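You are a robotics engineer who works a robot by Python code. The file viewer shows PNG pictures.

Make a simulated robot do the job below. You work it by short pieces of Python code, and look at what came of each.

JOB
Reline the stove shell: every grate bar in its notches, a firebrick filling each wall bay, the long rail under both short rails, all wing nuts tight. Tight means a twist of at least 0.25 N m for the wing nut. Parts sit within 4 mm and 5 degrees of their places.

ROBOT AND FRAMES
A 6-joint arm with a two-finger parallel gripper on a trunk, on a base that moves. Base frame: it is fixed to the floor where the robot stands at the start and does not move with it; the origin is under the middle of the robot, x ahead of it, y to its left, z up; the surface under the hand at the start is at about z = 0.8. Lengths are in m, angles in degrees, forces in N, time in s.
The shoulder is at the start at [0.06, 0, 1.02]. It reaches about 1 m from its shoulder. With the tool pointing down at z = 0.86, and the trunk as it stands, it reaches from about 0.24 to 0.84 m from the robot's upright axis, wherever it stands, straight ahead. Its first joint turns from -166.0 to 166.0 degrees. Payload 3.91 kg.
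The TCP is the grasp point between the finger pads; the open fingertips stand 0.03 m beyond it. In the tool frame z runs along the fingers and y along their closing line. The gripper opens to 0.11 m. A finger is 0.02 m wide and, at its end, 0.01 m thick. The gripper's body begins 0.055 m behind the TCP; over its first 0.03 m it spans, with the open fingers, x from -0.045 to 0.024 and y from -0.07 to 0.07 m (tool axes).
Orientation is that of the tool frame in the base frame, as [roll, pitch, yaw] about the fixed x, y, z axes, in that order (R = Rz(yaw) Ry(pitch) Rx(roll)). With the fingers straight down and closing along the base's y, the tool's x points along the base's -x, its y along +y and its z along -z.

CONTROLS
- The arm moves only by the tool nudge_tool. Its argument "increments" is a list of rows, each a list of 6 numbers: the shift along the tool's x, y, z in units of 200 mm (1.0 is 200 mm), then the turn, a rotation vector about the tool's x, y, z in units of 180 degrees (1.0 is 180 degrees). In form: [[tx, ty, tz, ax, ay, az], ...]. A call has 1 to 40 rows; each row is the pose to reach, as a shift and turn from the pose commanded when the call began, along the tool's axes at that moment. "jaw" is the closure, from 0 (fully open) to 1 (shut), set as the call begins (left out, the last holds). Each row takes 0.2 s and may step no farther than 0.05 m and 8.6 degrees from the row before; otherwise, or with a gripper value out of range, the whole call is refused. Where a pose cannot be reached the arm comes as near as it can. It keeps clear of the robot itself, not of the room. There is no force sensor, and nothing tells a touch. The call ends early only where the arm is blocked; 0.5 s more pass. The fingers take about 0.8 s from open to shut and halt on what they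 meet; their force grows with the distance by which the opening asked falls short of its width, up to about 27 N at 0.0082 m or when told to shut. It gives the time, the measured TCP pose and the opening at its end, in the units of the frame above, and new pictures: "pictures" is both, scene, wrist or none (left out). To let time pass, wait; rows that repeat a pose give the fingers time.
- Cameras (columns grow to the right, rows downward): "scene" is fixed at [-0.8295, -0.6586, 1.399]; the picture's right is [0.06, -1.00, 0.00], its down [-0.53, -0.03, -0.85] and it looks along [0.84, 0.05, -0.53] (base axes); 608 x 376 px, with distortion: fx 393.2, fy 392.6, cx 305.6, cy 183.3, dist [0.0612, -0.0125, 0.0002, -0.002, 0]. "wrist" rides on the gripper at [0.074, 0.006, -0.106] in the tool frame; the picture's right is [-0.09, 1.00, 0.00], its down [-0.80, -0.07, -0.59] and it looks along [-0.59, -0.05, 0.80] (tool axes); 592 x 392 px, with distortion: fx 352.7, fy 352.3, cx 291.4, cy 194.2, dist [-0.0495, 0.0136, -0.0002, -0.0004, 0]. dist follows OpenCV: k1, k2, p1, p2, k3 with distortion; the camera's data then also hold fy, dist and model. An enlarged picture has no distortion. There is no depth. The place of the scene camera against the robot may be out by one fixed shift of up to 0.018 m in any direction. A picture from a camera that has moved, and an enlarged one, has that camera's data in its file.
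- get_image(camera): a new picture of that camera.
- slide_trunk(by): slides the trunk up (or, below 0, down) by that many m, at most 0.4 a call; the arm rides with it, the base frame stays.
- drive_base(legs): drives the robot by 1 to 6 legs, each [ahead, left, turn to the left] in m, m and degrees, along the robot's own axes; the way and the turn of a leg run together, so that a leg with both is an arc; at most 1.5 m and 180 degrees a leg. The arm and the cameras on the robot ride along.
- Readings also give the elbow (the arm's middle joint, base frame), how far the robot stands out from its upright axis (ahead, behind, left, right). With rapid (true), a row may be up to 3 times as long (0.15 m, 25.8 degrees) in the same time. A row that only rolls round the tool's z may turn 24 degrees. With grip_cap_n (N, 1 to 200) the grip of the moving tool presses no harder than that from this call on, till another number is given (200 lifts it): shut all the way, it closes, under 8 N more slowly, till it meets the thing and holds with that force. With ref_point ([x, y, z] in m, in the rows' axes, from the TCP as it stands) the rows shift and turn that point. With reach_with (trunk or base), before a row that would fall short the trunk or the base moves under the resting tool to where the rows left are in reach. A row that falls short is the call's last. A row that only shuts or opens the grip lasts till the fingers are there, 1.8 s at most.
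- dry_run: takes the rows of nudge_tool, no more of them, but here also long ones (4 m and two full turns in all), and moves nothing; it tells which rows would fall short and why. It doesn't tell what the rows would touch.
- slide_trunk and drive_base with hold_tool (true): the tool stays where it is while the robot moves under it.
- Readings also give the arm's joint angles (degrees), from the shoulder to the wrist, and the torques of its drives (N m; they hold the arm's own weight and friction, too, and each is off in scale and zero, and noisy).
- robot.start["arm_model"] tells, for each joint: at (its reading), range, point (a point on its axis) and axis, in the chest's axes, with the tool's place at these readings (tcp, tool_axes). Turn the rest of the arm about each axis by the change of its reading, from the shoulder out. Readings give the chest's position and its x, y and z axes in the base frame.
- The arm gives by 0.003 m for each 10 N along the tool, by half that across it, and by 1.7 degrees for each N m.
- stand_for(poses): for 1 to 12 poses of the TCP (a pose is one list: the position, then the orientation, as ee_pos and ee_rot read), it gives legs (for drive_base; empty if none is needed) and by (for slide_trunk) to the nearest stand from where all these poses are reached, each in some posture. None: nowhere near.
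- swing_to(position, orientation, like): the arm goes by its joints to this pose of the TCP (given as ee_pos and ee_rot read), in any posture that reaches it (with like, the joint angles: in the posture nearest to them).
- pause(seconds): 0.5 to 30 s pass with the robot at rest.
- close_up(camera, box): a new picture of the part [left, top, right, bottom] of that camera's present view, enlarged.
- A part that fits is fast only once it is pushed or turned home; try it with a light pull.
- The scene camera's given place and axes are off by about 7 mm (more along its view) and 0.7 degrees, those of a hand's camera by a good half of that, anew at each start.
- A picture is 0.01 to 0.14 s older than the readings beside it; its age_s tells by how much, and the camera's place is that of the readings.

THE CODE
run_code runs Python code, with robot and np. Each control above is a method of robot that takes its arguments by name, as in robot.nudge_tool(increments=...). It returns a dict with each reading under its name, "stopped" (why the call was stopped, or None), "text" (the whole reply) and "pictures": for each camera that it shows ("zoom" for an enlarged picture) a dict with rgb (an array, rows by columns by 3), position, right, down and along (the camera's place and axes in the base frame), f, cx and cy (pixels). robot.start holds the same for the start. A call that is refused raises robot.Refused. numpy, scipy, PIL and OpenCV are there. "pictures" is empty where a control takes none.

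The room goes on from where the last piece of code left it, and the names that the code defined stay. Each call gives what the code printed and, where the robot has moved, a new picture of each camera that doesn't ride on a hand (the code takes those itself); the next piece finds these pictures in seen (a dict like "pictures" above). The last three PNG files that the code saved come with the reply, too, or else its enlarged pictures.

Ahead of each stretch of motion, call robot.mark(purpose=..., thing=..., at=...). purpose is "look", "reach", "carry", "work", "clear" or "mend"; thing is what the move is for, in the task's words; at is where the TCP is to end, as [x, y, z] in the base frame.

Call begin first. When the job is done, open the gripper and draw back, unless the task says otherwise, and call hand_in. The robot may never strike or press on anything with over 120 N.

Request:
begin()

```text
The code runs in /workdir/runs/start0.
time: 0.0
ee_pos: [0.3696, -0.3238, 1.1525]
ee_rot: [-180.0, 0.1, 180.0]
grip_width: 0.1101
joint angles: [38.1, 18.6, 0.0, 77.1, 0.0, 84.3, -38.1]
joint torques: [0.24, -15.09, 0.03, -8.78, -0.9, 0.04, 0.02]
elbow: [0.1309, -0.0557, 1.447]
trunk travel left (down, up): [-0.435, 0.105]
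robot x, y, heading: [-0.004, 0.001, 0.2]
stands out: [0.457, 0.28, 0.28, 0.395]
chest position: [-0.0008, -0.0019, 1.021]
chest axes: [[1.0, 0.0, -0.0004], [0.0, 1.0, 0.0009], [0.0004, -0.0009, 1.0]]
at 0 s; pictures: scene
```

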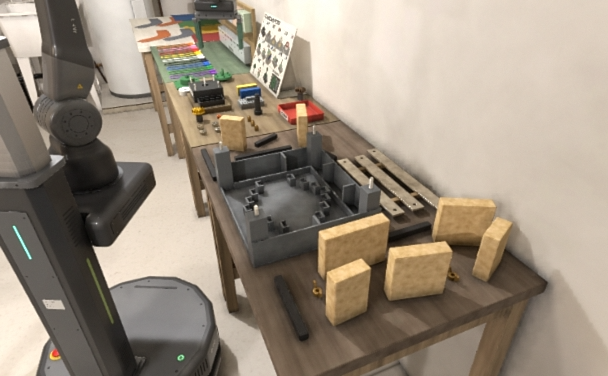

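```python
print(robot.start.keys())
print(robot.start['text'])
print(robot.start['arm_model'])
for k,v in robot.start['pictures'].items():
    print(k,{a:b for a,b in v.items() if a!='rgb'})
from PIL import Image
def save(p,name):
    Image.fromarray(p['rgb']).save(name)
r=robot.close_up(camera='scene',box=[190,90,400,280])
print(r['text'])
z=r['pictures']['zoom'];print({a:b for a,b in z.items() if a!='rgb'}, z['rgb'].shape)
save(z,'a.png')
r=robot.close_up(camera='scene',box=[260,170,550,360]);save(r['pictures']['zoom'],'b.png')
r=robot.get_image(camera='wrist');save(r['pictures']['wrist'],'c.png')
print({a:b for a,b in r['pictures']['wrist'].items() if a!='rgb'})
```

```text
dict_keys(['stopped', 'text', 'time', 'ee_pos', 'ee_rot', 'grip_width', 'joint angles', 'joint torques', 'elbow', 'trunk travel left (down, up)', 'robot x, y, heading', 'stands out', 'chest position', 'chest axes', 'pictures', 'arm_model'])
time: 0.0
ee_pos: [0.3696, -0.3238, 1.1525]
ee_rot: [-180.0, 0.1, 180.0]
grip_width: 0.1101
joint angles: [38.1, 18.6, 0.0, 77.1, 0.0, 84.3, -38.1]
joint torques: [0.24, -15.09, 0.03, -8.78, -0.9, 0.04, 0.02]
elbow: [0.1309, -0.0557, 1.447]
trunk travel left (down, up): [-0.435, 0.105]
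robot x, y, heading: [-0.004, 0.001, 0.2]
stands out: [0.457, 0.28, 0.28, 0.395]
chest position: [-0.0008, -0.0019, 1.021]
chest axes: [[1.0, 0.0, -0.0004], [0.0, 1.0, 0.0009], [0.0004, -0.0009, 1.0]]
{'at': [38.06, 18.59, 0.0, 77.06, 0.0, 84.35, -38.06], 'range': [[-164.0, 164.0], [-84.0, 118.0], [0.0, 0.0], [2.0, 152.0], [-164.0, 164.0], [-115.0, 115.0], [-172.0, 172.0]], 'point': [[0.0597, 0.0007, -0.1799], [0.0596, 0.0009, 0.0001], [0.0919, -0.0244, 0.1224], [0.13, -0.054, 0.4237], [0.2164, -0.1217, 0.3627], [0.3681, -0.3232, 0.3389], [0.3682, -0.3233, 0.2689]], 'axis': [[0.0004, -0.0009, -1.0], [0.6165, 0.7874, -0.0004], [0.0, 0.0, 0.0], [0.6165, 0.7874, -0.0004], [0.7836, -0.6136, -0.0976], [0.6165, 0.7874, -0.0005], [0.0004, -0.001, -1.0]], 'slides': [False, False, False, False, False, False, False], 'tcp': [0.3682, -0.3234, 0.1339], 'tool_axes': [[-1.0, 0.0, -0.0004], [0.0, 1.0, -0.001], [0.0004, -0.001, -1.0]]}
scene {'position': array([-0.8295, -0.6586,  1.399 ]), 'right': array([ 0.0633, -0.998 ,  0.    ]), 'down': array([-0.5333, -0.0338, -0.8452]), 'along': array([ 0.8435,  0.0535, -0.5344]), 'f': 393.2, 'cx': 305.6, 'cy': 183.3, 'fy': 392.6, 'dist': array([ 0.0612, -0.0125,  0.0002, -0.002 ,  0.    ]), 'model': 'radial', 'age_s': 0.028}
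wrist {'position': array([ 0.2948, -0.321 ,  1.2588]), 'right': array([8.87e-02, 9.96e-01, 5.00e-04]), 'down': array([ 0.8016, -0.0716,  0.5935]), 'along': array([ 0.5912, -0.0523, -0.8048]), 'f': 352.7, 'cx': 291.4, 'cy': 194.2, 'fy': 352.3, 'dist': array([-0.0495,  0.0136, -0.0002, -0.0004,  0.    ]), 'model': 'radial', 'age_s': 0.041}
1.99 times; it has an f, cx and cy of its own
{'position': array([-0.8295, -0.6586,  1.399 ]), 'right': array([ 0.0633, -0.998 ,  0.    ]), 'down': array([-0.5333, -0.0338, -0.8452]), 'along': array([ 0.8435,  0.0535, -0.5344]), 'f': 783.1, 'cx': 324.5, 'cy': 185.4, 'age_s': 0.028} (378, 608, 3)
{'position': array([ 0.2948, -0.321 ,  1.2588]), 'right': array([8.87e-02, 9.96e-01, 5.00e-04]), 'down': array([ 0.8016, -0.0716,  0.5935]), 'along': array([ 0.5912, -0.0523, -0.8048]), 'f': 352.7, 'cx': 291.4, 'cy': 194.2, 'fy': 352.3, 'dist': array([-0.0495,  0.0136, -0.0002, -0.0004,  0.    ]), 'model': 'radial', 'age_s': 0.041}
at 0 s; pictures: a.png, b.png, c.png
```

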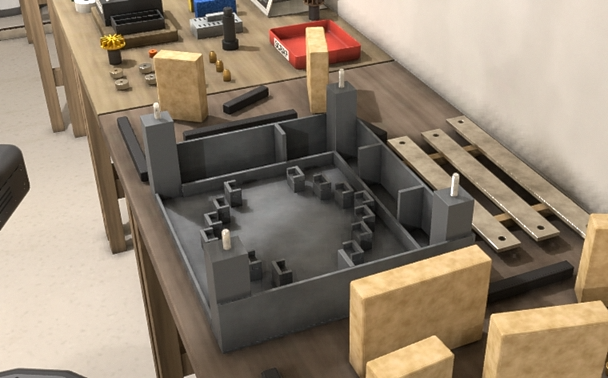

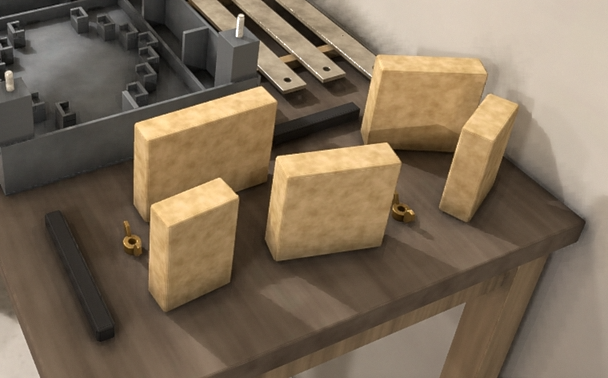

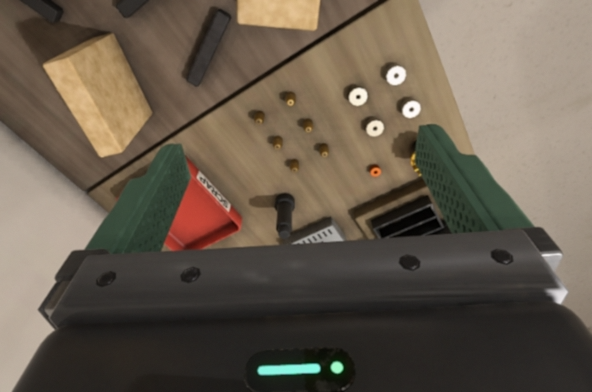

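```python
import cv2, numpy as np
from scipy.spatial.transform import Rotation as Rot
from PIL import Image, ImageDraw
np.set_printoptions(precision=4,suppress=True,linewidth=150)
def ray(p,u,v):
    f=p['f'];fy=p.get('fy',f)
    if 'dist' in p and p['dist'] is not None:
        K=np.array([[f,0,p['cx']],[0,fy,p['cy']],[0,0,1]])
        x,y=cv2.undistortPoints(np.array([[[u,v]]],float),K,np.array(p['dist'],float))[0,0]
    else:
        x=(u-p['cx'])/f;y=(v-p['cy'])/fy
    d=x*np.array(p['right'])+y*np.array(p['down'])+np.array(p['along'])
    return np.array(p['position'],float),d/np.linalg.norm(d)
def bp(p,u,v,z):
    o,d=ray(p,u,v);return o+d*(z-o[2])/d[2]
def proj(p,P):
    P=np.atleast_2d(np.array(P,float))-np.array(p['position'])
    c=np.stack([P@np.array(p['right']),P@np.array(p['down']),P@np.array(p['along'])],1)
    f=p['f'];fy=p.get('fy',f)
    K=np.array([[f,0,p['cx']],[0,fy,p['cy']],[0,0,1]])
    d=np.array(p['dist'],float) if 'dist' in p else np.zeros(5)
    return cv2.projectPoints(c,np.zeros(3),np.zeros(3),K,d)[0][:,0]
def tri(obs):
    A=np.zeros((3,3));b=np.zeros(3)
    rs=[ray(*o) for o in obs]
    for o,d in rs:
        M=np.eye(3)-np.outer(d,d);A+=M;b+=M@o
    P=np.linalg.solve(A,b)
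    return P,[np.linalg.norm((np.eye(3)-np.outer(d,d))@(P-o)) for o,d in rs]
def zoom(cam,box,name=None,up=2):
    z=robot.close_up(camera=cam,box=list(box))['pictures']['zoom']
    z=dict(z)
    if up!=1:
        z['rgb']=cv2.resize(z['rgb'],None,fx=up,fy=up,interpolation=cv2.INTER_CUBIC)
        z['f']=z['f']*up;z['cx']=(z['cx']+.5)*up-.5;z['cy']=(z['cy']+.5)*up-.5
        if 'fy' in z: z['fy']*=up
    if name: save(z,name)
    return z
S0=robot.start['pictures']['scene'];W0=robot.start['pictures']['wrist']
for n,(u,v) in dict(tabNR=(546,286),tabFL=(195,148),tabFR=(340,121),tabL=(272,375),shellNL=(254,267),barL1=(280,280),barL2=(304,338),brick=(335,324)).items():
    print(n,bp(S0,u,v,0.8))
Z1=zoom('scene',[200,130,340,217],'a.png')
Z2=zoom('scene',[270,140,410,227],'b.png')
Z3=zoom('scene',[220,185,360,272],'c.png')
```

```text
tabNR [-0.2352 -1.1001  0.8   ]
tabFL [ 0.3107 -0.2209  0.8   ]
tabFR [ 0.5668 -0.7011  0.8   ]
tabL [-0.4594 -0.5817  0.8   ]
shellNL [-0.2236 -0.5104  0.8   ]
barL1 [-0.2572 -0.5699  0.8   ]
barL2 [-0.3894 -0.6281  0.8   ]
brick [-0.357  -0.6822  0.8   ]
at 0 s; pictures: a.png, b.png, c.png
```

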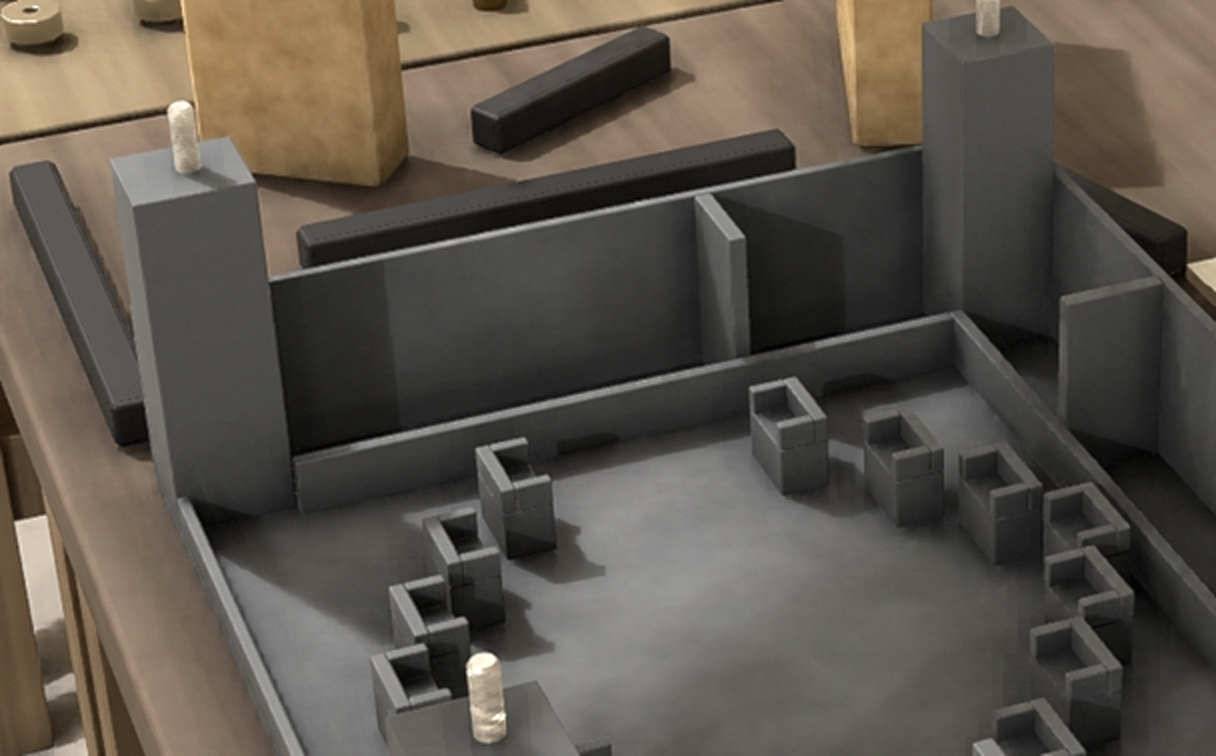

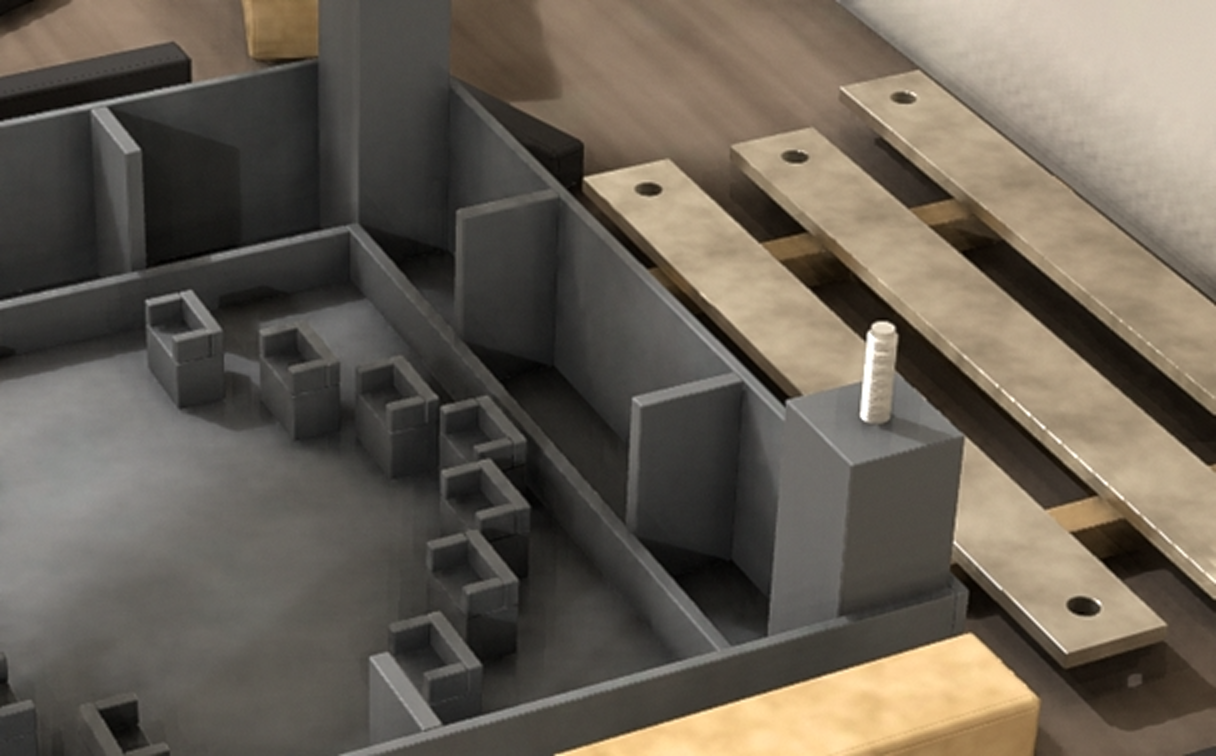

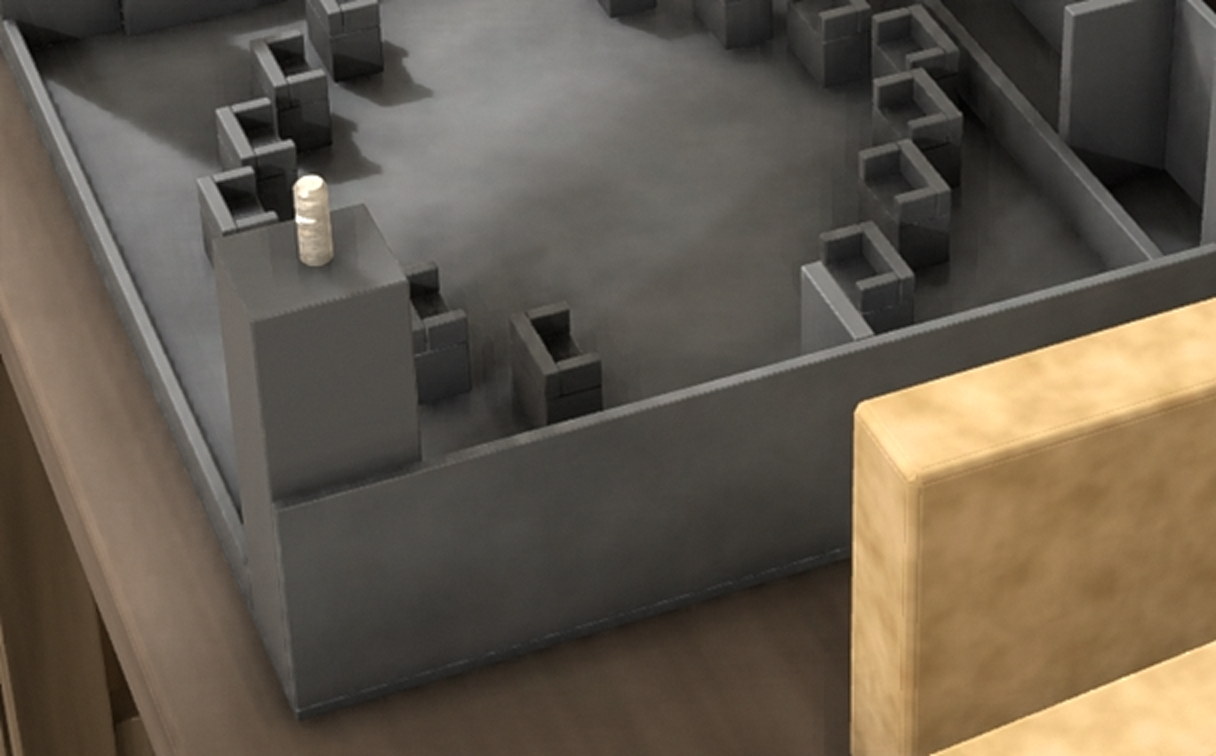

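```python
Z4=zoom('scene',[265,205,425,345],'a.png')
Z5=zoom('scene',[370,185,530,305],'b.png')
Z6=zoom('scene',[190,95,350,195],'c.png')
```

```text
at 0 s; pictures: a.png, b.png, c.png
```

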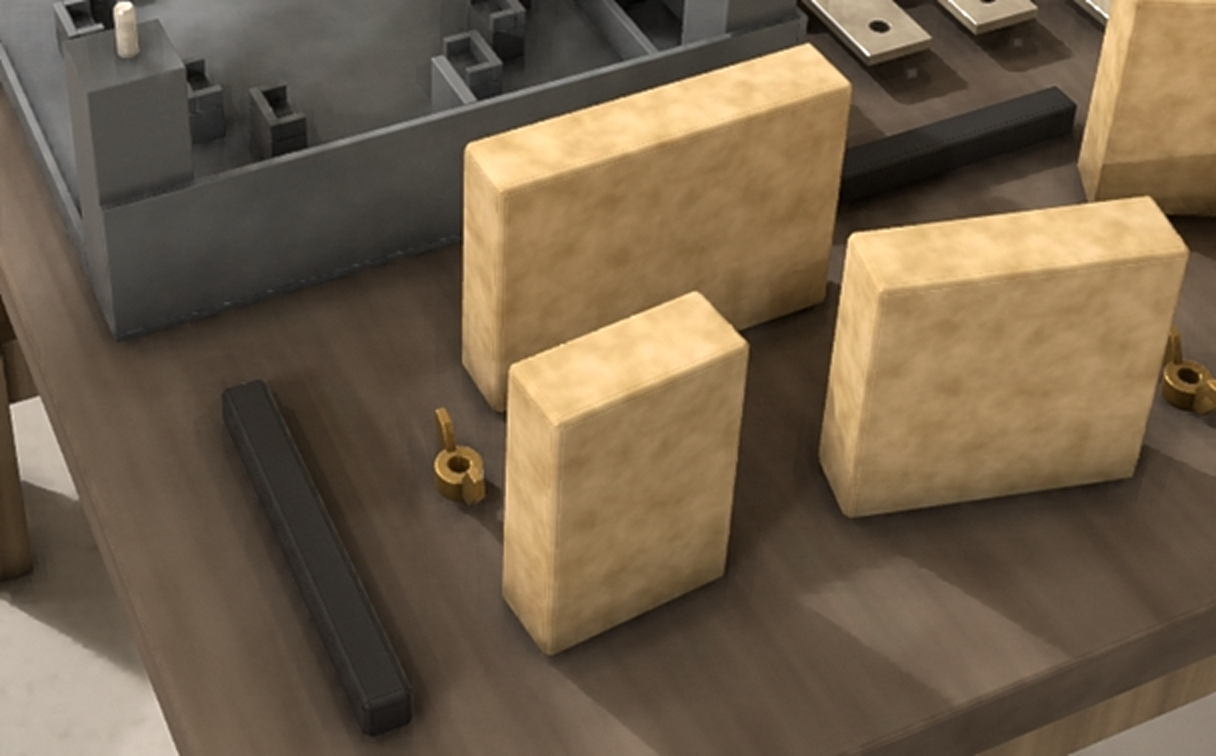

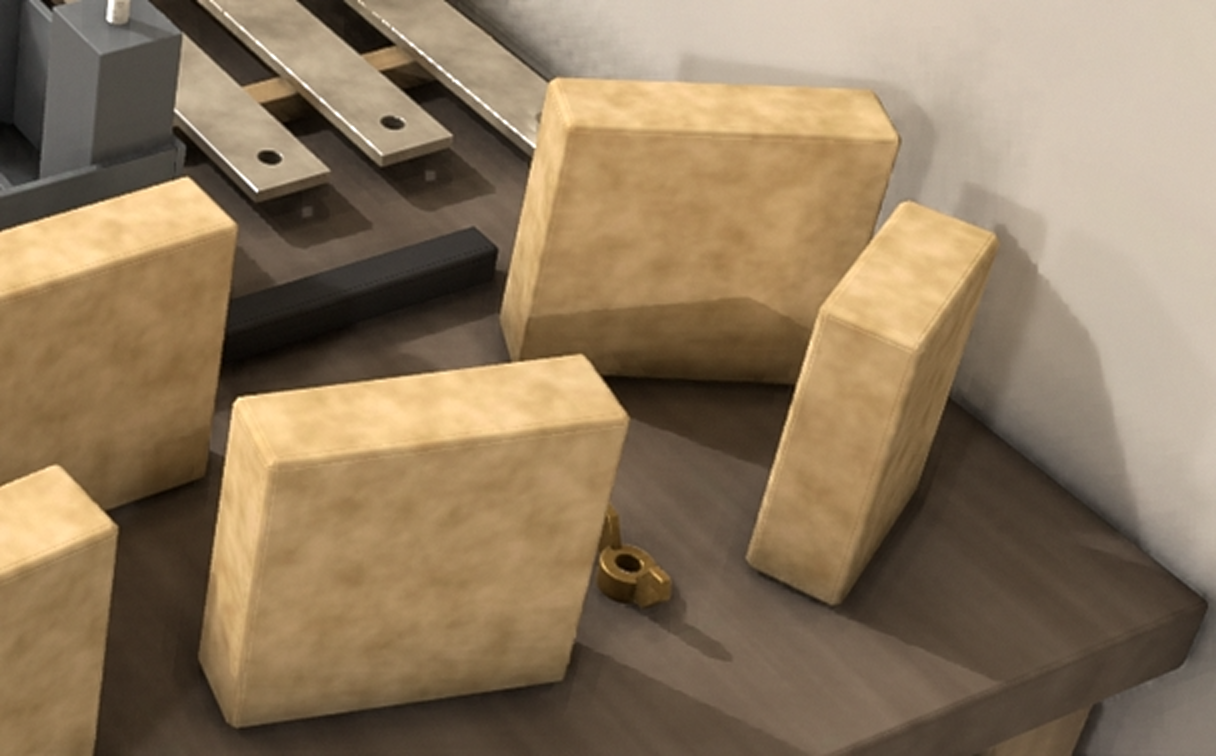

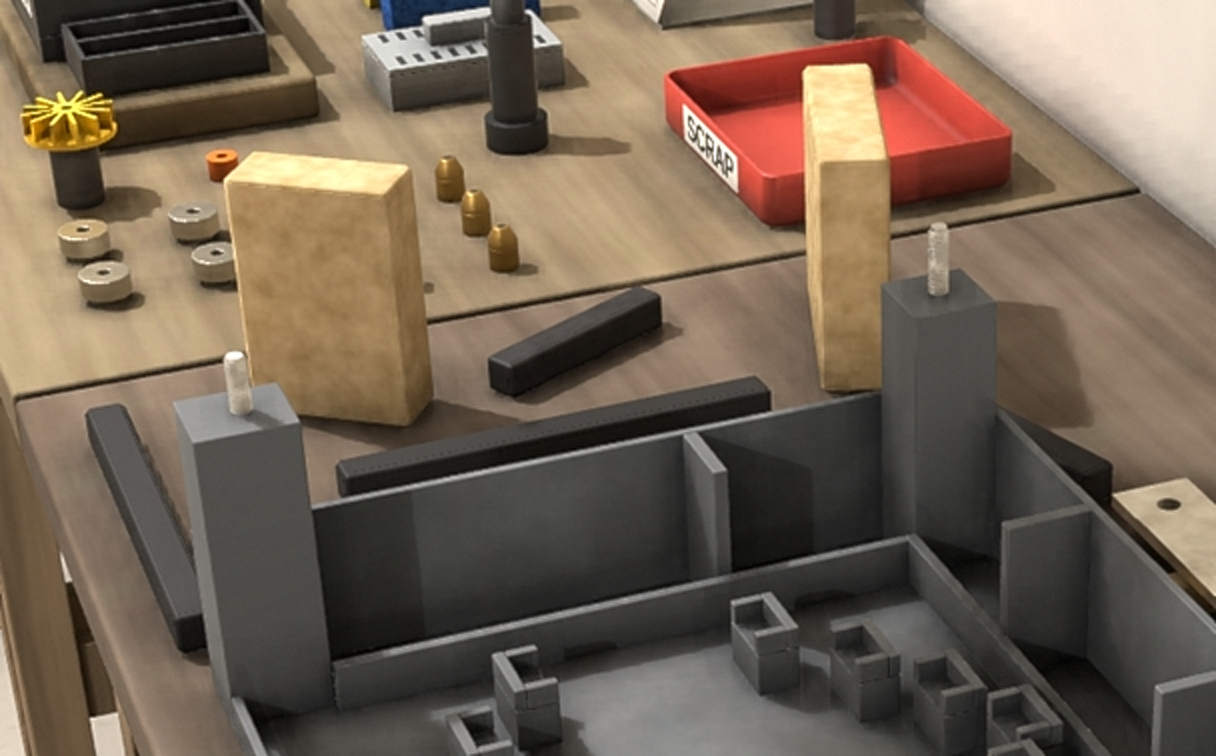

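```python
ZW=zoom('wrist',[0,0,300,198],'a.png')
ZW2=zoom('wrist',[170,0,470,198],'b.png')
ZS=zoom('scene',[190,100,290,162],'c.png')
```

```text
at 0 s; pictures: a.png, b.png, c.png
```

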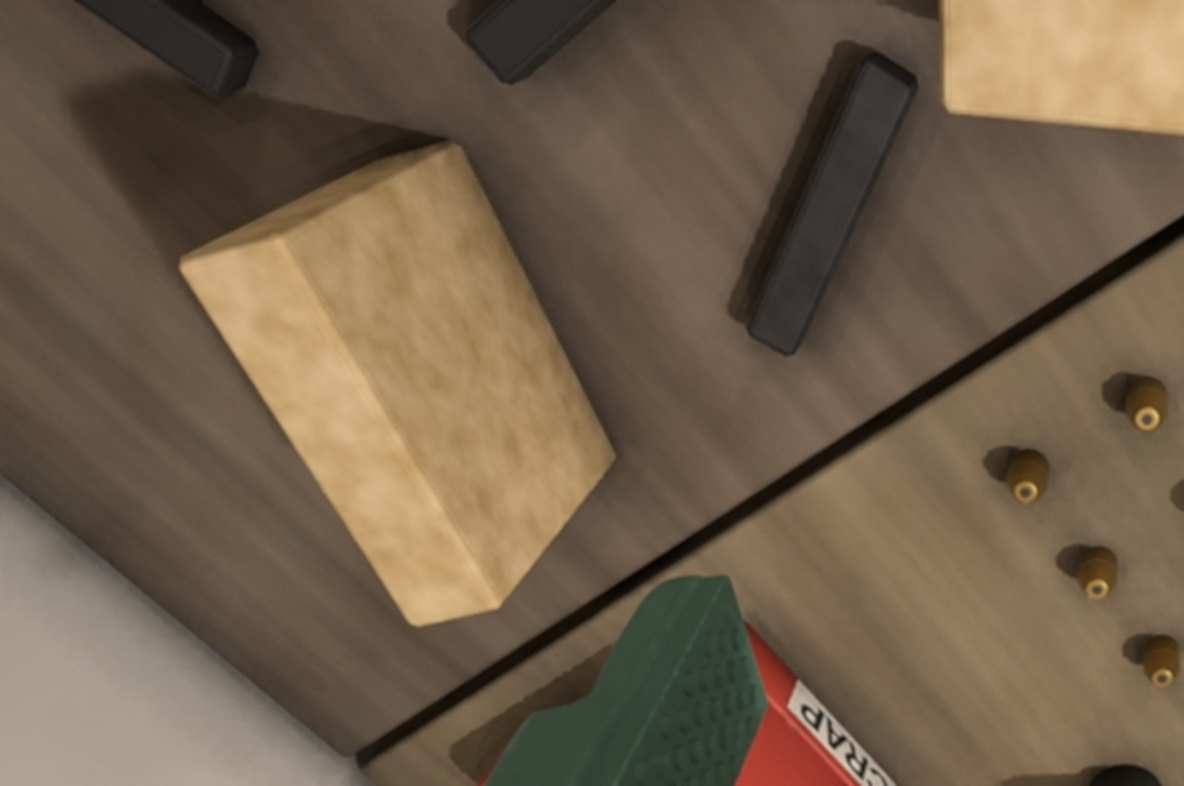

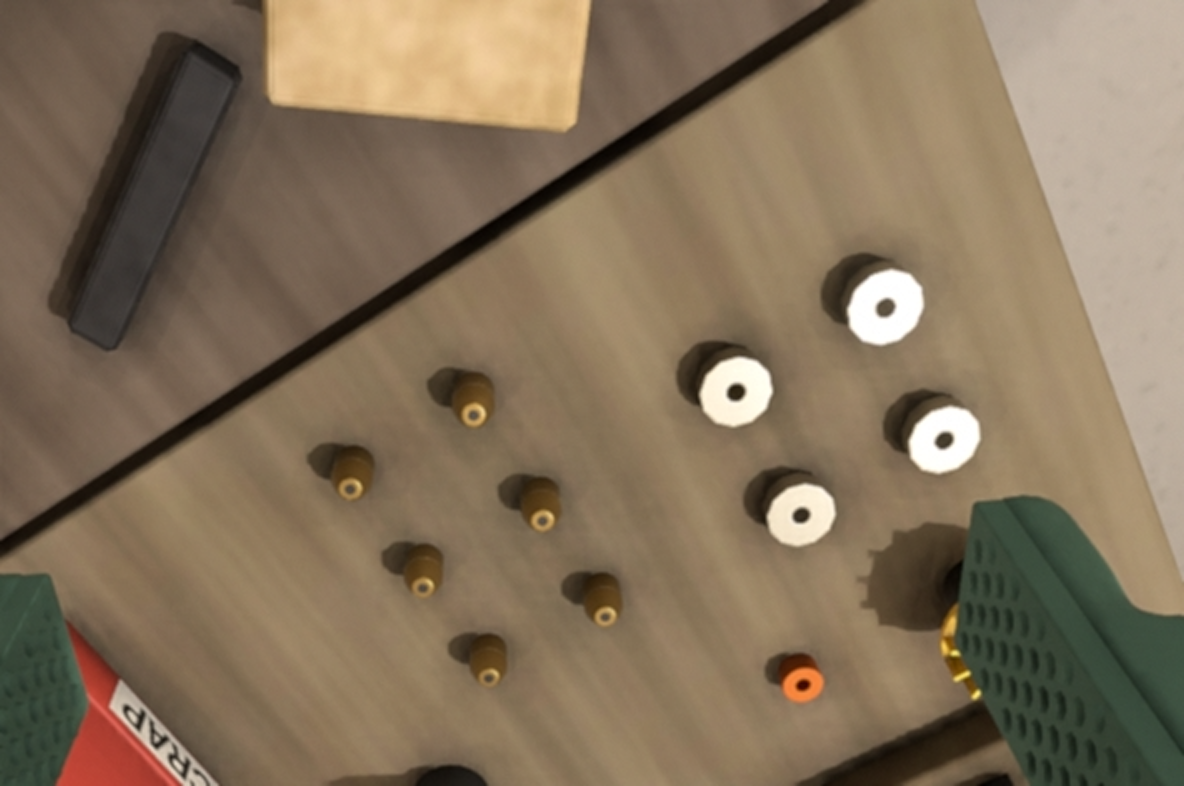

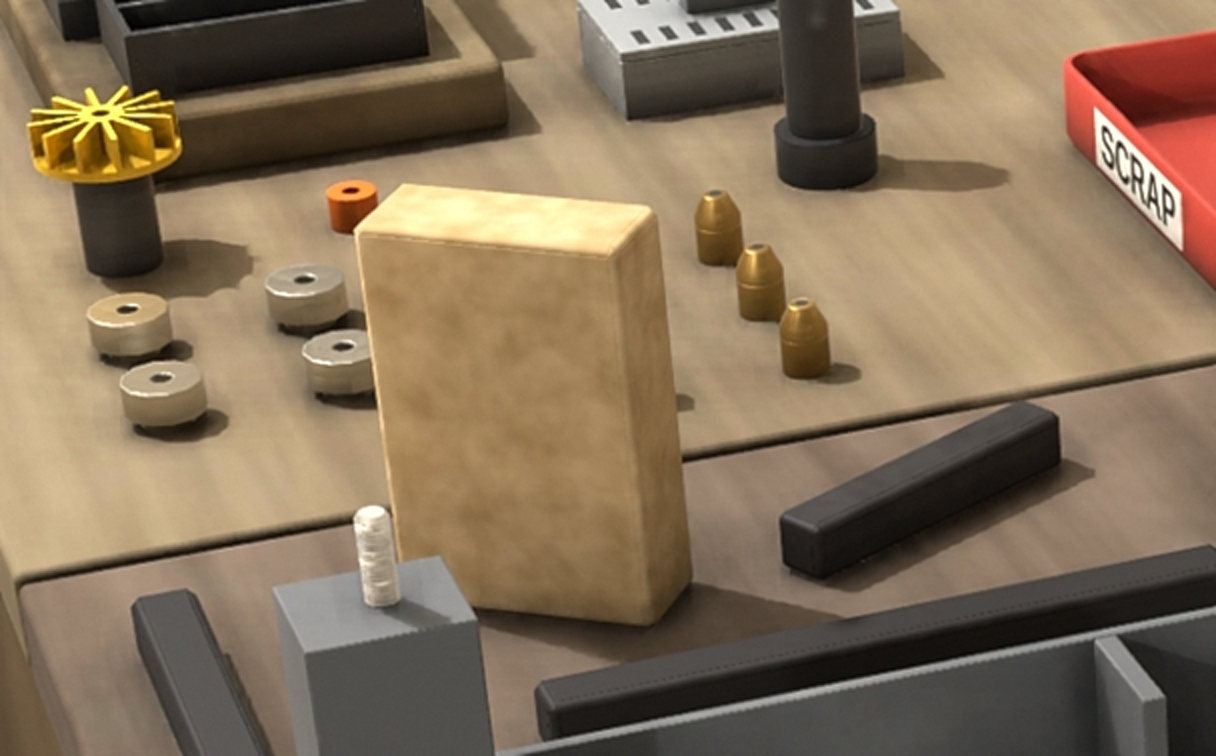

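```python
pairs=[((350,488),(801,301)),((422,587),(758,247)),((488,677),(715,194)),((885,307),(162,378)),((944,440),(127,310)),((736,392),(343,347)),((801,515),(304,280)),((803,684),(351,191))]
for a,b in pairs: print(tri([(ZW2,*a),(ZS,*b)]))
print('brick top',tri([(ZW2,270,102),(ZS,655,207)]),tri([(ZW2,574,128),(ZS,402,184)]))
print('brick2 top', tri([(ZW,181,265),(Z6,886,160)]), tri([(ZW,498,606),(Z6,805,67)]))
print('brick2 bottom', tri([(ZW,458,143),(Z6,822,389)]))
print('tab corner', tri([(ZW,355,757),(Z6,1140,193)]))
```

```text
(array([ 0.5007, -0.3882,  0.8035]), [np.float64(0.0032495573572206868), np.float64(0.0032495573572205562)])
(array([ 0.544 , -0.3671,  0.802 ]), [np.float64(0.0033401726977219407), np.float64(0.0033401726977221394)])
(array([ 0.587 , -0.3455,  0.8013]), [np.float64(0.0033076127991964028), np.float64(0.003307612799196189)])
(array([ 0.4546, -0.2012,  0.7953]), [np.float64(0.004746533673810882), np.float64(0.004746533673810895)])
(array([ 0.5047, -0.1758,  0.7945]), [np.float64(0.0047931514902467744), np.float64(0.004793151490246852)])
(array([ 0.4805, -0.2499,  0.7945]), [np.float64(0.004230213242742171), np.float64(0.00423021324274225)])
(array([ 0.5303, -0.2248,  0.7941]), [np.float64(0.004368198787866029), np.float64(0.0043681987878661475)])
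(array([ 0.6079, -0.2196,  0.7912]), [np.float64(0.004556224610106374), np.float64(0.004556224610106482)])
brick top (array([ 0.357 , -0.3798,  0.8944]), [np.float64(0.0027338709487865127), np.float64(0.0027338709487863245)]) (array([ 0.3696, -0.3069,  0.8943]), [np.float64(0.0036096910582166216), np.float64(0.003609691058216536)])
brick2 top (array([ 0.3754, -0.5862,  0.8948]), [np.float64(0.0012578470898675167), np.float64(0.0012578470898674447)]) (array([ 0.4827, -0.5418,  0.8949]), [np.float64(0.001607270333891696), np.float64(0.0016072703338913506)])
brick2 bottom (array([ 0.3708, -0.5568,  0.7849]), [np.float64(0.0022085212914622165), np.float64(0.0022085212914620387)])
tab corner (array([ 0.6104, -0.7034,  0.7804]), [np.float64(0.002810011853635275), np.float64(0.002810011853635333)])
at 0 s; pictures: none, as the robot has not moved
```

```python
zt=0.782
A_=bp(Z6,18,400,zt);B_=bp(Z4,178,756,zt);print(A_,B_,np.degrees(np.arctan2(*(A_-B_)[1::-1])))
C_=bp(Z6,1140,193,zt);D_=bp(Z5,1207,603,zt);print(C_,D_,np.degrees(np.arctan2(*(C_-D_)[1::-1])))
th=np.radians(25.0)
ea=np.array([np.cos(th),np.sin(th),0]);eb=np.array([-np.sin(th),np.cos(th),0])
def T(P):return np.array([P@ea,P@eb,P[2]])
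print('corners',T(A_),T(B_),T(C_),T(D_))
print('shell bottom corner',T(bp(Z3,297,715,zt)))
for z in (0.89,0.895,0.9):
  print(z,'posts',T(bp(Z3,316,257,z)),T(bp(Z1,187,166,z)),T(bp(Z1,988,31,z)),T(bp(Z2,875,416,z)), 'corner',T(bp(Z3,253,320,z)))
zb=zt+0.11
br={'B1':(Z4,[(466,146),(806,43),(851,86),(502,192)]),'B2':(Z4,[(509,369),(697,291),(748,343),(556,427)]),'B3':(Z4,[(849,235),(1149,196),(1188,249),(882,294)]),
'B4':(Z5,[(551,79),(873,90),(901,141),(569,127)]),'B5':(Z5,[(823,311),(905,202),(998,237),(915,350)]),'B6':(ZS,[(402,184),(655,207),(611,256),(356,232)]),'B7':(Z6,[(805,67),(869,64),(886,160),(818,162)])}
for k,(p,c) in br.items():
    P=np.array([T(bp(p,*q,zb)) for q in c]);print(k,P.mean(0),[round(np.linalg.norm(P[i]-P[(i+1)%4]),4) for i in range(4)])
zz=zt+0.016
for k,(p,a,b) in {'G1':(Z4,(243,386),(386,700)),'G2':(Z6,(104,408),(195,620)),'G3':(Z6,(340,465),(765,383)),'G4':(Z6,(500,362),(652,292)),'G5':(Z5,(235,310),(486,240))}.items():
    P=T(bp(p,*a,zz));Q=T(bp(p,*b,zz));print(k,P,Q,np.linalg.norm(P-Q))
print('G6',T(bp(Z2,570,145,zz)),T(bp(ZW,236,66,zz)))
print('nuts',T(bp(Z4,458,464,zt+.01)),T(bp(Z5,628,563,zt+.01)))
for a,b in (((648,189),(270,157)),((795,156),(393,122)),((903,97),(538,118))):
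    P=T(bp(Z2,*a,zt+.025));Q=T(bp(Z5,*b,zt+.025));print('rail',P,Q,np.linalg.norm(P-Q))
```

```text
[ 0.3451 -0.1959  0.782 ] [-0.3947 -0.5598  0.782 ] 26.19324570578645
[ 0.6121 -0.7052  0.782 ] [-0.2063 -1.1214  0.782 ] 26.954376561861757
corners [ 0.23   -0.3234  0.782 ] [-0.5943 -0.3405  0.782 ] [ 0.2568 -0.8979  0.782 ] [-0.6609 -0.9292  0.782 ]
shell bottom corner [-0.4013 -0.3717  0.782 ]
0.89 posts [-0.3591 -0.3957  0.89  ] [-0.0271 -0.3859  0.89  ] [-0.027  -0.6665  0.89  ] [-0.3559 -0.6763  0.89  ] corner [-0.378  -0.3748  0.89  ]
0.895 posts [-0.3657 -0.3942  0.895 ] [-0.0369 -0.3845  0.895 ] [-0.0369 -0.6624  0.895 ] [-0.3625 -0.6721  0.895 ] corner [-0.3844 -0.3735  0.895 ]
0.9 posts [-0.3722 -0.3927  0.9   ] [-0.0468 -0.3832  0.9   ] [-0.0467 -0.6582  0.9   ] [-0.3691 -0.6678  0.9   ] corner [-0.3908 -0.3723  0.9   ]
B1 [-0.4731 -0.5726  0.892 ] [np.float64(0.1507), np.float64(0.0305), np.float64(0.1505), np.float64(0.0287)]
B2 [-0.5823 -0.5042  0.892 ] [np.float64(0.0751), np.float64(0.0284), np.float64(0.0756), np.float64(0.0287)]
B3 [-0.5825 -0.6559  0.892 ] [np.float64(0.1136), np.float64(0.0286), np.float64(0.1133), np.float64(0.0303)]
B4 [-0.4882 -0.8456  0.892 ] [np.float64(0.1137), np.float64(0.0314), np.float64(0.1134), np.float64(0.0299)]
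B5 [-0.5848 -0.8388  0.892 ] [np.float64(0.0753), np.float64(0.0298), np.float64(0.0761), np.float64(0.0285)]
B6 [ 0.1758 -0.4598  0.892 ] [np.float64(0.0729), np.float64(0.0338), np.float64(0.0721), np.float64(0.0336)]
B7 [ 0.1595 -0.6971  0.892 ] [np.float64(0.0302), np.float64(0.1157), np.float64(0.0297), np.float64(0.1141)]
G1 [-0.4595 -0.4071  0.798 ] [-0.6103 -0.4075  0.798 ] 0.15076195259604225
G2 [ 0.1758 -0.3554  0.798 ] [-0.0174 -0.3597  0.798 ] 0.1932380192242962
G3 [ 0.0864 -0.4401  0.798 ] [ 0.093  -0.6334  0.798 ] 0.1934325892490931
G4 [ 0.1562 -0.5291  0.798 ] [ 0.2017 -0.6155  0.798 ] 0.09765079844048626
G5 [-0.4268 -0.6957  0.798 ] [-0.4258 -0.8095  0.798 ] 0.11382162598195178
G6 [-0.0313 -0.7401  0.798 ] [ 0.052  -0.6944  0.798 ]
nuts [-0.5206 -0.4709  0.792 ] [-0.5828 -0.7527  0.792 ]
rail [-0.0861 -0.7446  0.807 ] [-0.3581 -0.7531  0.807 ] 0.2720967592441365
rail [-0.0834 -0.8049  0.807 ] [-0.3555 -0.8134  0.807 ] 0.27220711159824873
rail [-0.0575 -0.8642  0.807 ] [-0.3749 -0.8706  0.807 ] 0.31749925795967365
at 0 s; pictures: none, as the robot has not moved
```

```python
Za=zoom('scene',[0,130,330,376],'a.png')
Zb=zoom('scene',[330,240,570,376],'b.png')
th=np.radians(26.5)
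ea=np.array([np.cos(th),np.sin(th),0]);eb=np.array([-np.sin(th),np.cos(th),0])
print('corners',T(A_),T(B_),T(C_),T(D_))
```

```text
corners [ 0.2215 -0.3293  0.782 ] [-0.603  -0.3249  0.782 ] [ 0.2332 -0.9043  0.782 ] [-0.685  -0.9116  0.782 ]
at 0 s; pictures: a.png, b.png
```

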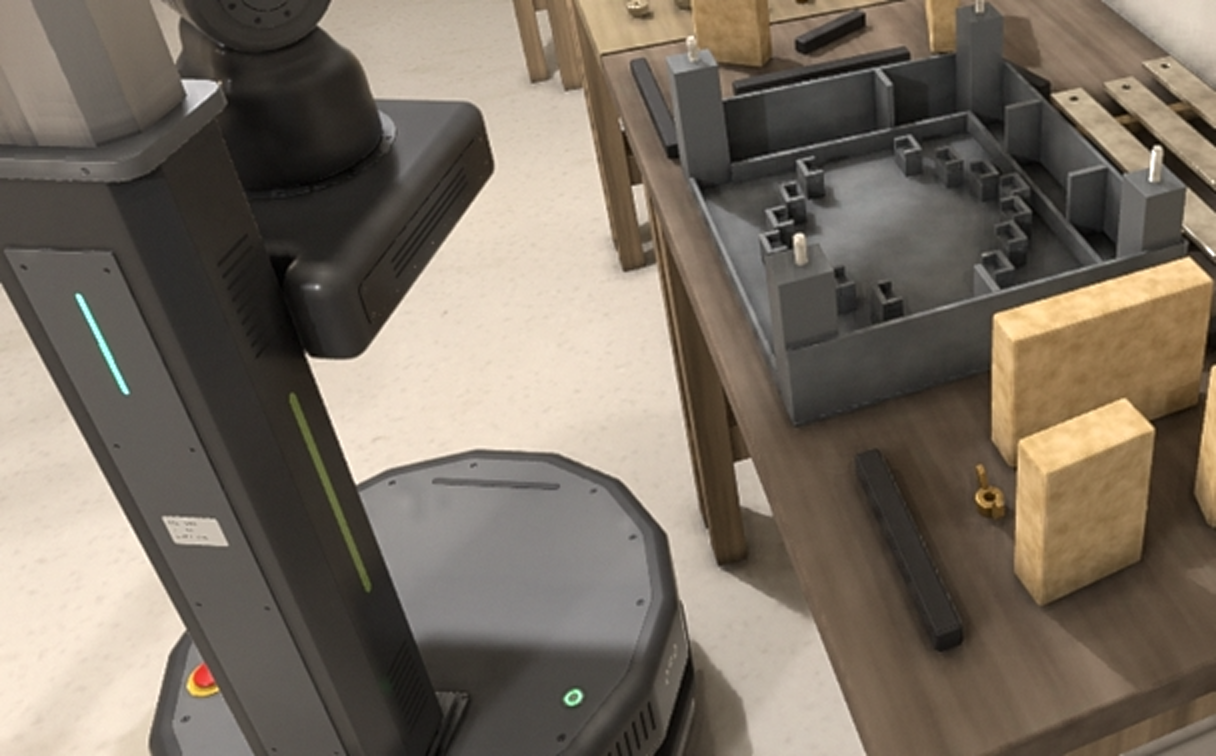

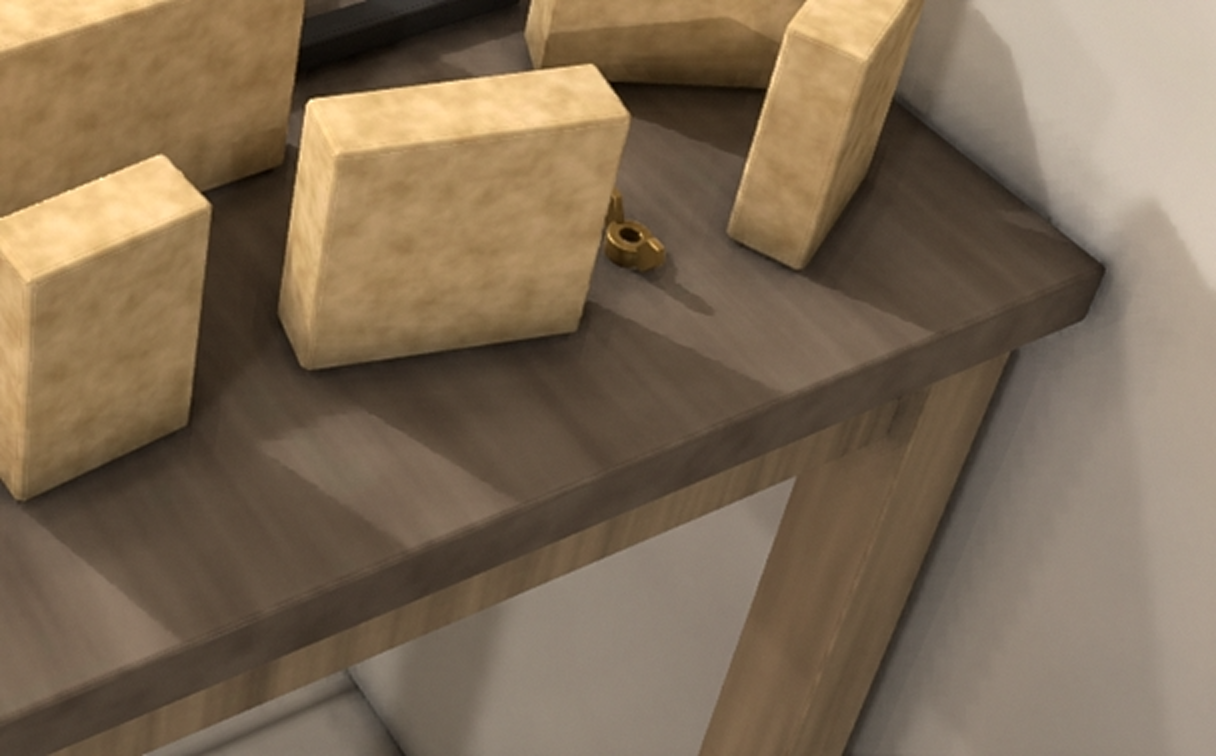

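```python
for z in (0.80,0.82,0.84):
    print(z,bp(Za,478,105,z),bp(Za,318,275,z),bp(Za,280,190,z))
print('leg',T(bp(Za,718,563,0.0)),T(bp(Za,746,558,0.0)))
for z in (0.25,0.3,0.35):print(z,bp(Za,500,452,z),bp(Za,675,580,z))
def Wd(a,b,z=0): return a*ea+b*eb+np.array([0,0,z])
print(Wd(-0.27,-0.09))
```

```text
0.8 [ 0.1987 -0.1179  0.8   ] [-0.0811 -0.0984  0.8   ] [ 0.0372 -0.0021  0.8   ]
0.82 [ 0.1643 -0.1359  0.82  ] [-0.1061 -0.1171  0.82  ] [ 0.0082 -0.024   0.82  ]
0.84 [ 0.13  -0.154  0.84 ] [-0.1311 -0.1358  0.84  ] [-0.0207 -0.046   0.84  ]
leg [ 0.1611 -0.3621  0.    ] [ 0.1543 -0.4009  0.    ]
0.25 [ 0.2592 -0.0052  0.25  ] [ 0.076 -0.281  0.25 ]
0.3 [ 0.2118 -0.0336  0.3   ] [ 0.0366 -0.2975  0.3   ]
0.35 [ 0.1644 -0.062   0.35  ] [-0.0028 -0.3139  0.35  ]
[-0.2015 -0.201   0.    ]
at 0 s; pictures: none, as the robot has not moved
```

```python
import time, pickle
def mosaic(cam,box=None,k=3):
    """stitched, undistorted picture, about k times enlarged"""
    Wd_,Ht=(592,392) if cam=='wrist' else (608,376)
    if box is None: box=[0,0,Wd_,Ht]
    tw,thh=Wd_/k,Ht/k
    nx=max(1,int(np.ceil((box[2]-box[0]-tw)/(tw*0.9)-1e-6))+1);ny=max(1,int(np.ceil((box[3]-box[1]-thh)/(thh*0.9)-1e-6))+1)
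    tiles=[]
    for y in np.linspace(box[1],max(box[1],box[3]-thh),ny):
        for x in np.linspace(box[0],max(box[0],box[2]-tw),nx):
            x=min(x,Wd_-tw);y=min(y,Ht-thh)
            tiles.append(robot.close_up(camera=cam,box=[int(round(x)),int(round(y)),int(round(x+tw)),int(round(y+thh))])['pictures']['zoom'])
    f=(352.7 if cam=='wrist' else 393.2)*k
    x0=min((0-t['cx'])/t['f'] for t in tiles);x1=max((t['rgb'].shape[1]-t['cx'])/t['f'] for t in tiles)
    y0=min((0-t['cy'])/t['f'] for t in tiles);y1=max((t['rgb'].shape[0]-t['cy'])/t['f'] for t in tiles)
    W=int((x1-x0)*f);H=int((y1-y0)*f);cx=-x0*f;cy=-y0*f
    acc=np.zeros((H,W,3),np.float32);ws=np.zeros((H,W),np.float32)
    for t in tiles:
        s=f/t['f'];M=np.array([[s,0,cx-s*t['cx']],[0,s,cy-s*t['cy']]])
        h,w=t['rgb'].shape[:2]
        wt=np.minimum.outer(np.minimum(np.arange(h),np.arange(h)[::-1]),np.minimum(np.arange(w),np.arange(w)[::-1])).astype(np.float32)
        wt=np.clip(wt-1,0,25)+1e-3
        im=cv2.warpAffine(t['rgb'].astype(np.float32),M,(W,H),flags=cv2.INTER_CUBIC,borderMode=cv2.BORDER_REPLICATE)
        w2=cv2.warpAffine(wt,M,(W,H))
        acc+=im*w2[...,None];ws+=w2
    rgb=np.clip(acc/np.maximum(ws,1e-6)[...,None],0,255).astype(np.uint8)
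    t=tiles[0]
    return dict(rgb=rgb,f=f,cx=cx,cy=cy,position=np.array(t['position']),right=np.array(t['right']),down=np.array(t['down']),along=np.array(t['along']),ntiles=len(tiles))
t0=time.time()
SM0=mosaic('scene',[180,90,560,376],k=4);print(time.time()-t0,SM0['rgb'].shape,SM0['ntiles'])
VW={}
VW['start']=mosaic('wrist',[0,0,592,260],k=3)
VW['start']['ee']=(np.array(robot.start['ee_pos']),np.array(robot.start['ee_rot']))
print(time.time()-t0,robot.start['ee_pos'],robot.start['ee_rot'])
goal=Wd(-0.25,-0.085)[:2];d=np.radians(-63.5)
c,s=np.cos(-d/2),np.sin(-d/2)
v=np.array([[c,-s],[s,c]])@goal/(np.sin(d/2)/(d/2));print(goal,v)
hand=Wd(-0.574,-0.455,1.1525)
robot.mark(purpose='reach',thing='grate bar',at=hand.tolist())
r=robot.drive_base(legs=[[float(v[0]),float(v[1]),-63.5]])
print(r['text'])
```

```text
12.406522750854492 (1136, 1504, 3) 12
21.955902576446533 [0.3696, -0.3238, 1.1525] [-180.0, 0.1, 180.0]
[-0.1858 -0.1876] [-0.0624 -0.271 ]
time: 3.4
ee_pos: [-0.3079, -0.6642, 1.1528]
ee_rot: [179.9, 0.0, 116.8]
grip_width: 0.1101
joint angles: [38.0, 18.6, 0.0, 77.0, 0.0, 84.4, -38.1]
joint torques: [0.56, -14.8, -0.24, -8.57, -0.96, -0.03, 0.03]
elbow: [-0.1743, -0.3298, 1.4456]
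trunk travel left (down, up): [-0.435, 0.105]
robot x, y, heading: [-0.1886, -0.1922, -63.1]
stands out: [0.458, 0.28, 0.28, 0.396]
chest position: [-0.186, -0.1902, 1.0215]
chest axes: [[0.4531, -0.8915, -0.0004], [0.8915, 0.4531, 0.0009], [-0.0006, -0.0008, 1.0]]
at 3 s; pictures: scene, 037_zoom.png, 038_zoom.png, 039_zoom.png
```

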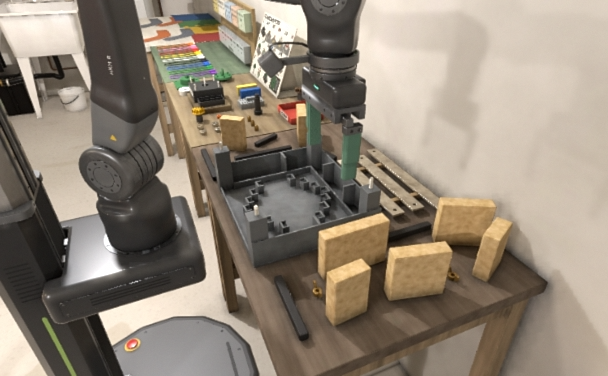

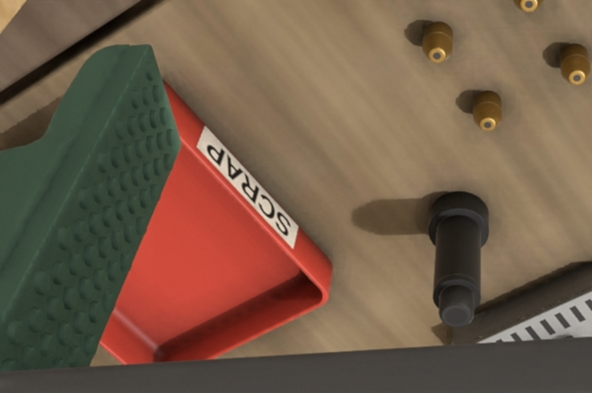

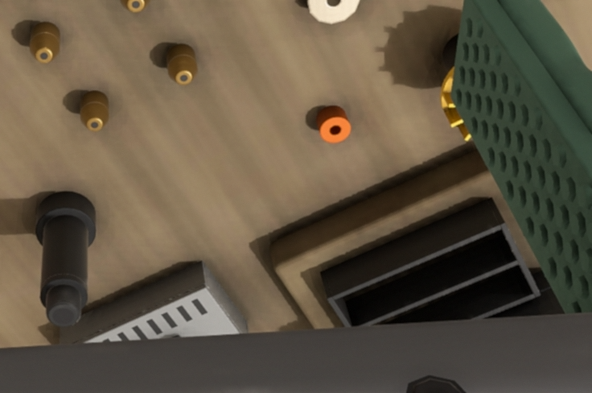

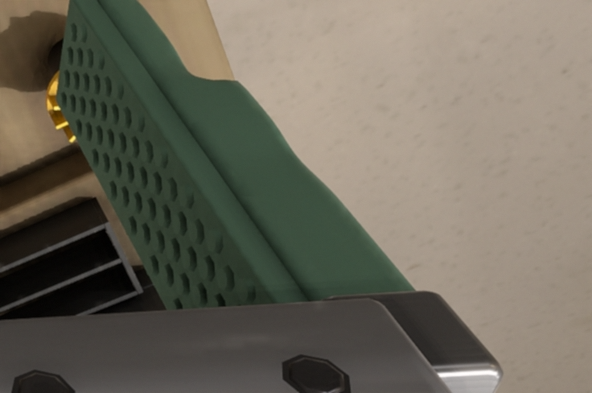

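```python
LAST=r
def snap(name,box=(0,0,592,250),k=3,show=True):
    global LAST
    rr=robot.get_image(camera='wrist')
    m=mosaic('wrist',list(box),k=k)
    m['raw']=rr['pictures']['wrist']
    m['ee']=(np.array(LAST['ee_pos']),np.array(LAST['ee_rot']));m['q']=LAST['joint angles'];m['grip']=LAST['grip_width']
    VW[name]=m
    pickle.dump(m,open('vw_%s.pkl'%name,'wb'))
    if show: save(m,'w_%s.png'%name)
    return m
print(robot.get_image(camera='wrist').keys())
m=snap('v1');print(m['rgb'].shape,m['position'],m['raw']['position'],m['right'],m['down'],m['along'])
ZG=zoom('scene',[220,0,430,200],'b.png')
```

```text
dict_keys(['stopped', 'text', 'taken', 'pictures'])
(782, 1847, 3) [-0.3366 -0.597   1.2593] [-0.3366 -0.597   1.2593] [0.9279 0.3729 0.0017] [ 0.2989 -0.7465  0.5945] [ 0.2229 -0.5511 -0.804 ]
at 3 s; pictures: w_v1.png, b.png
```

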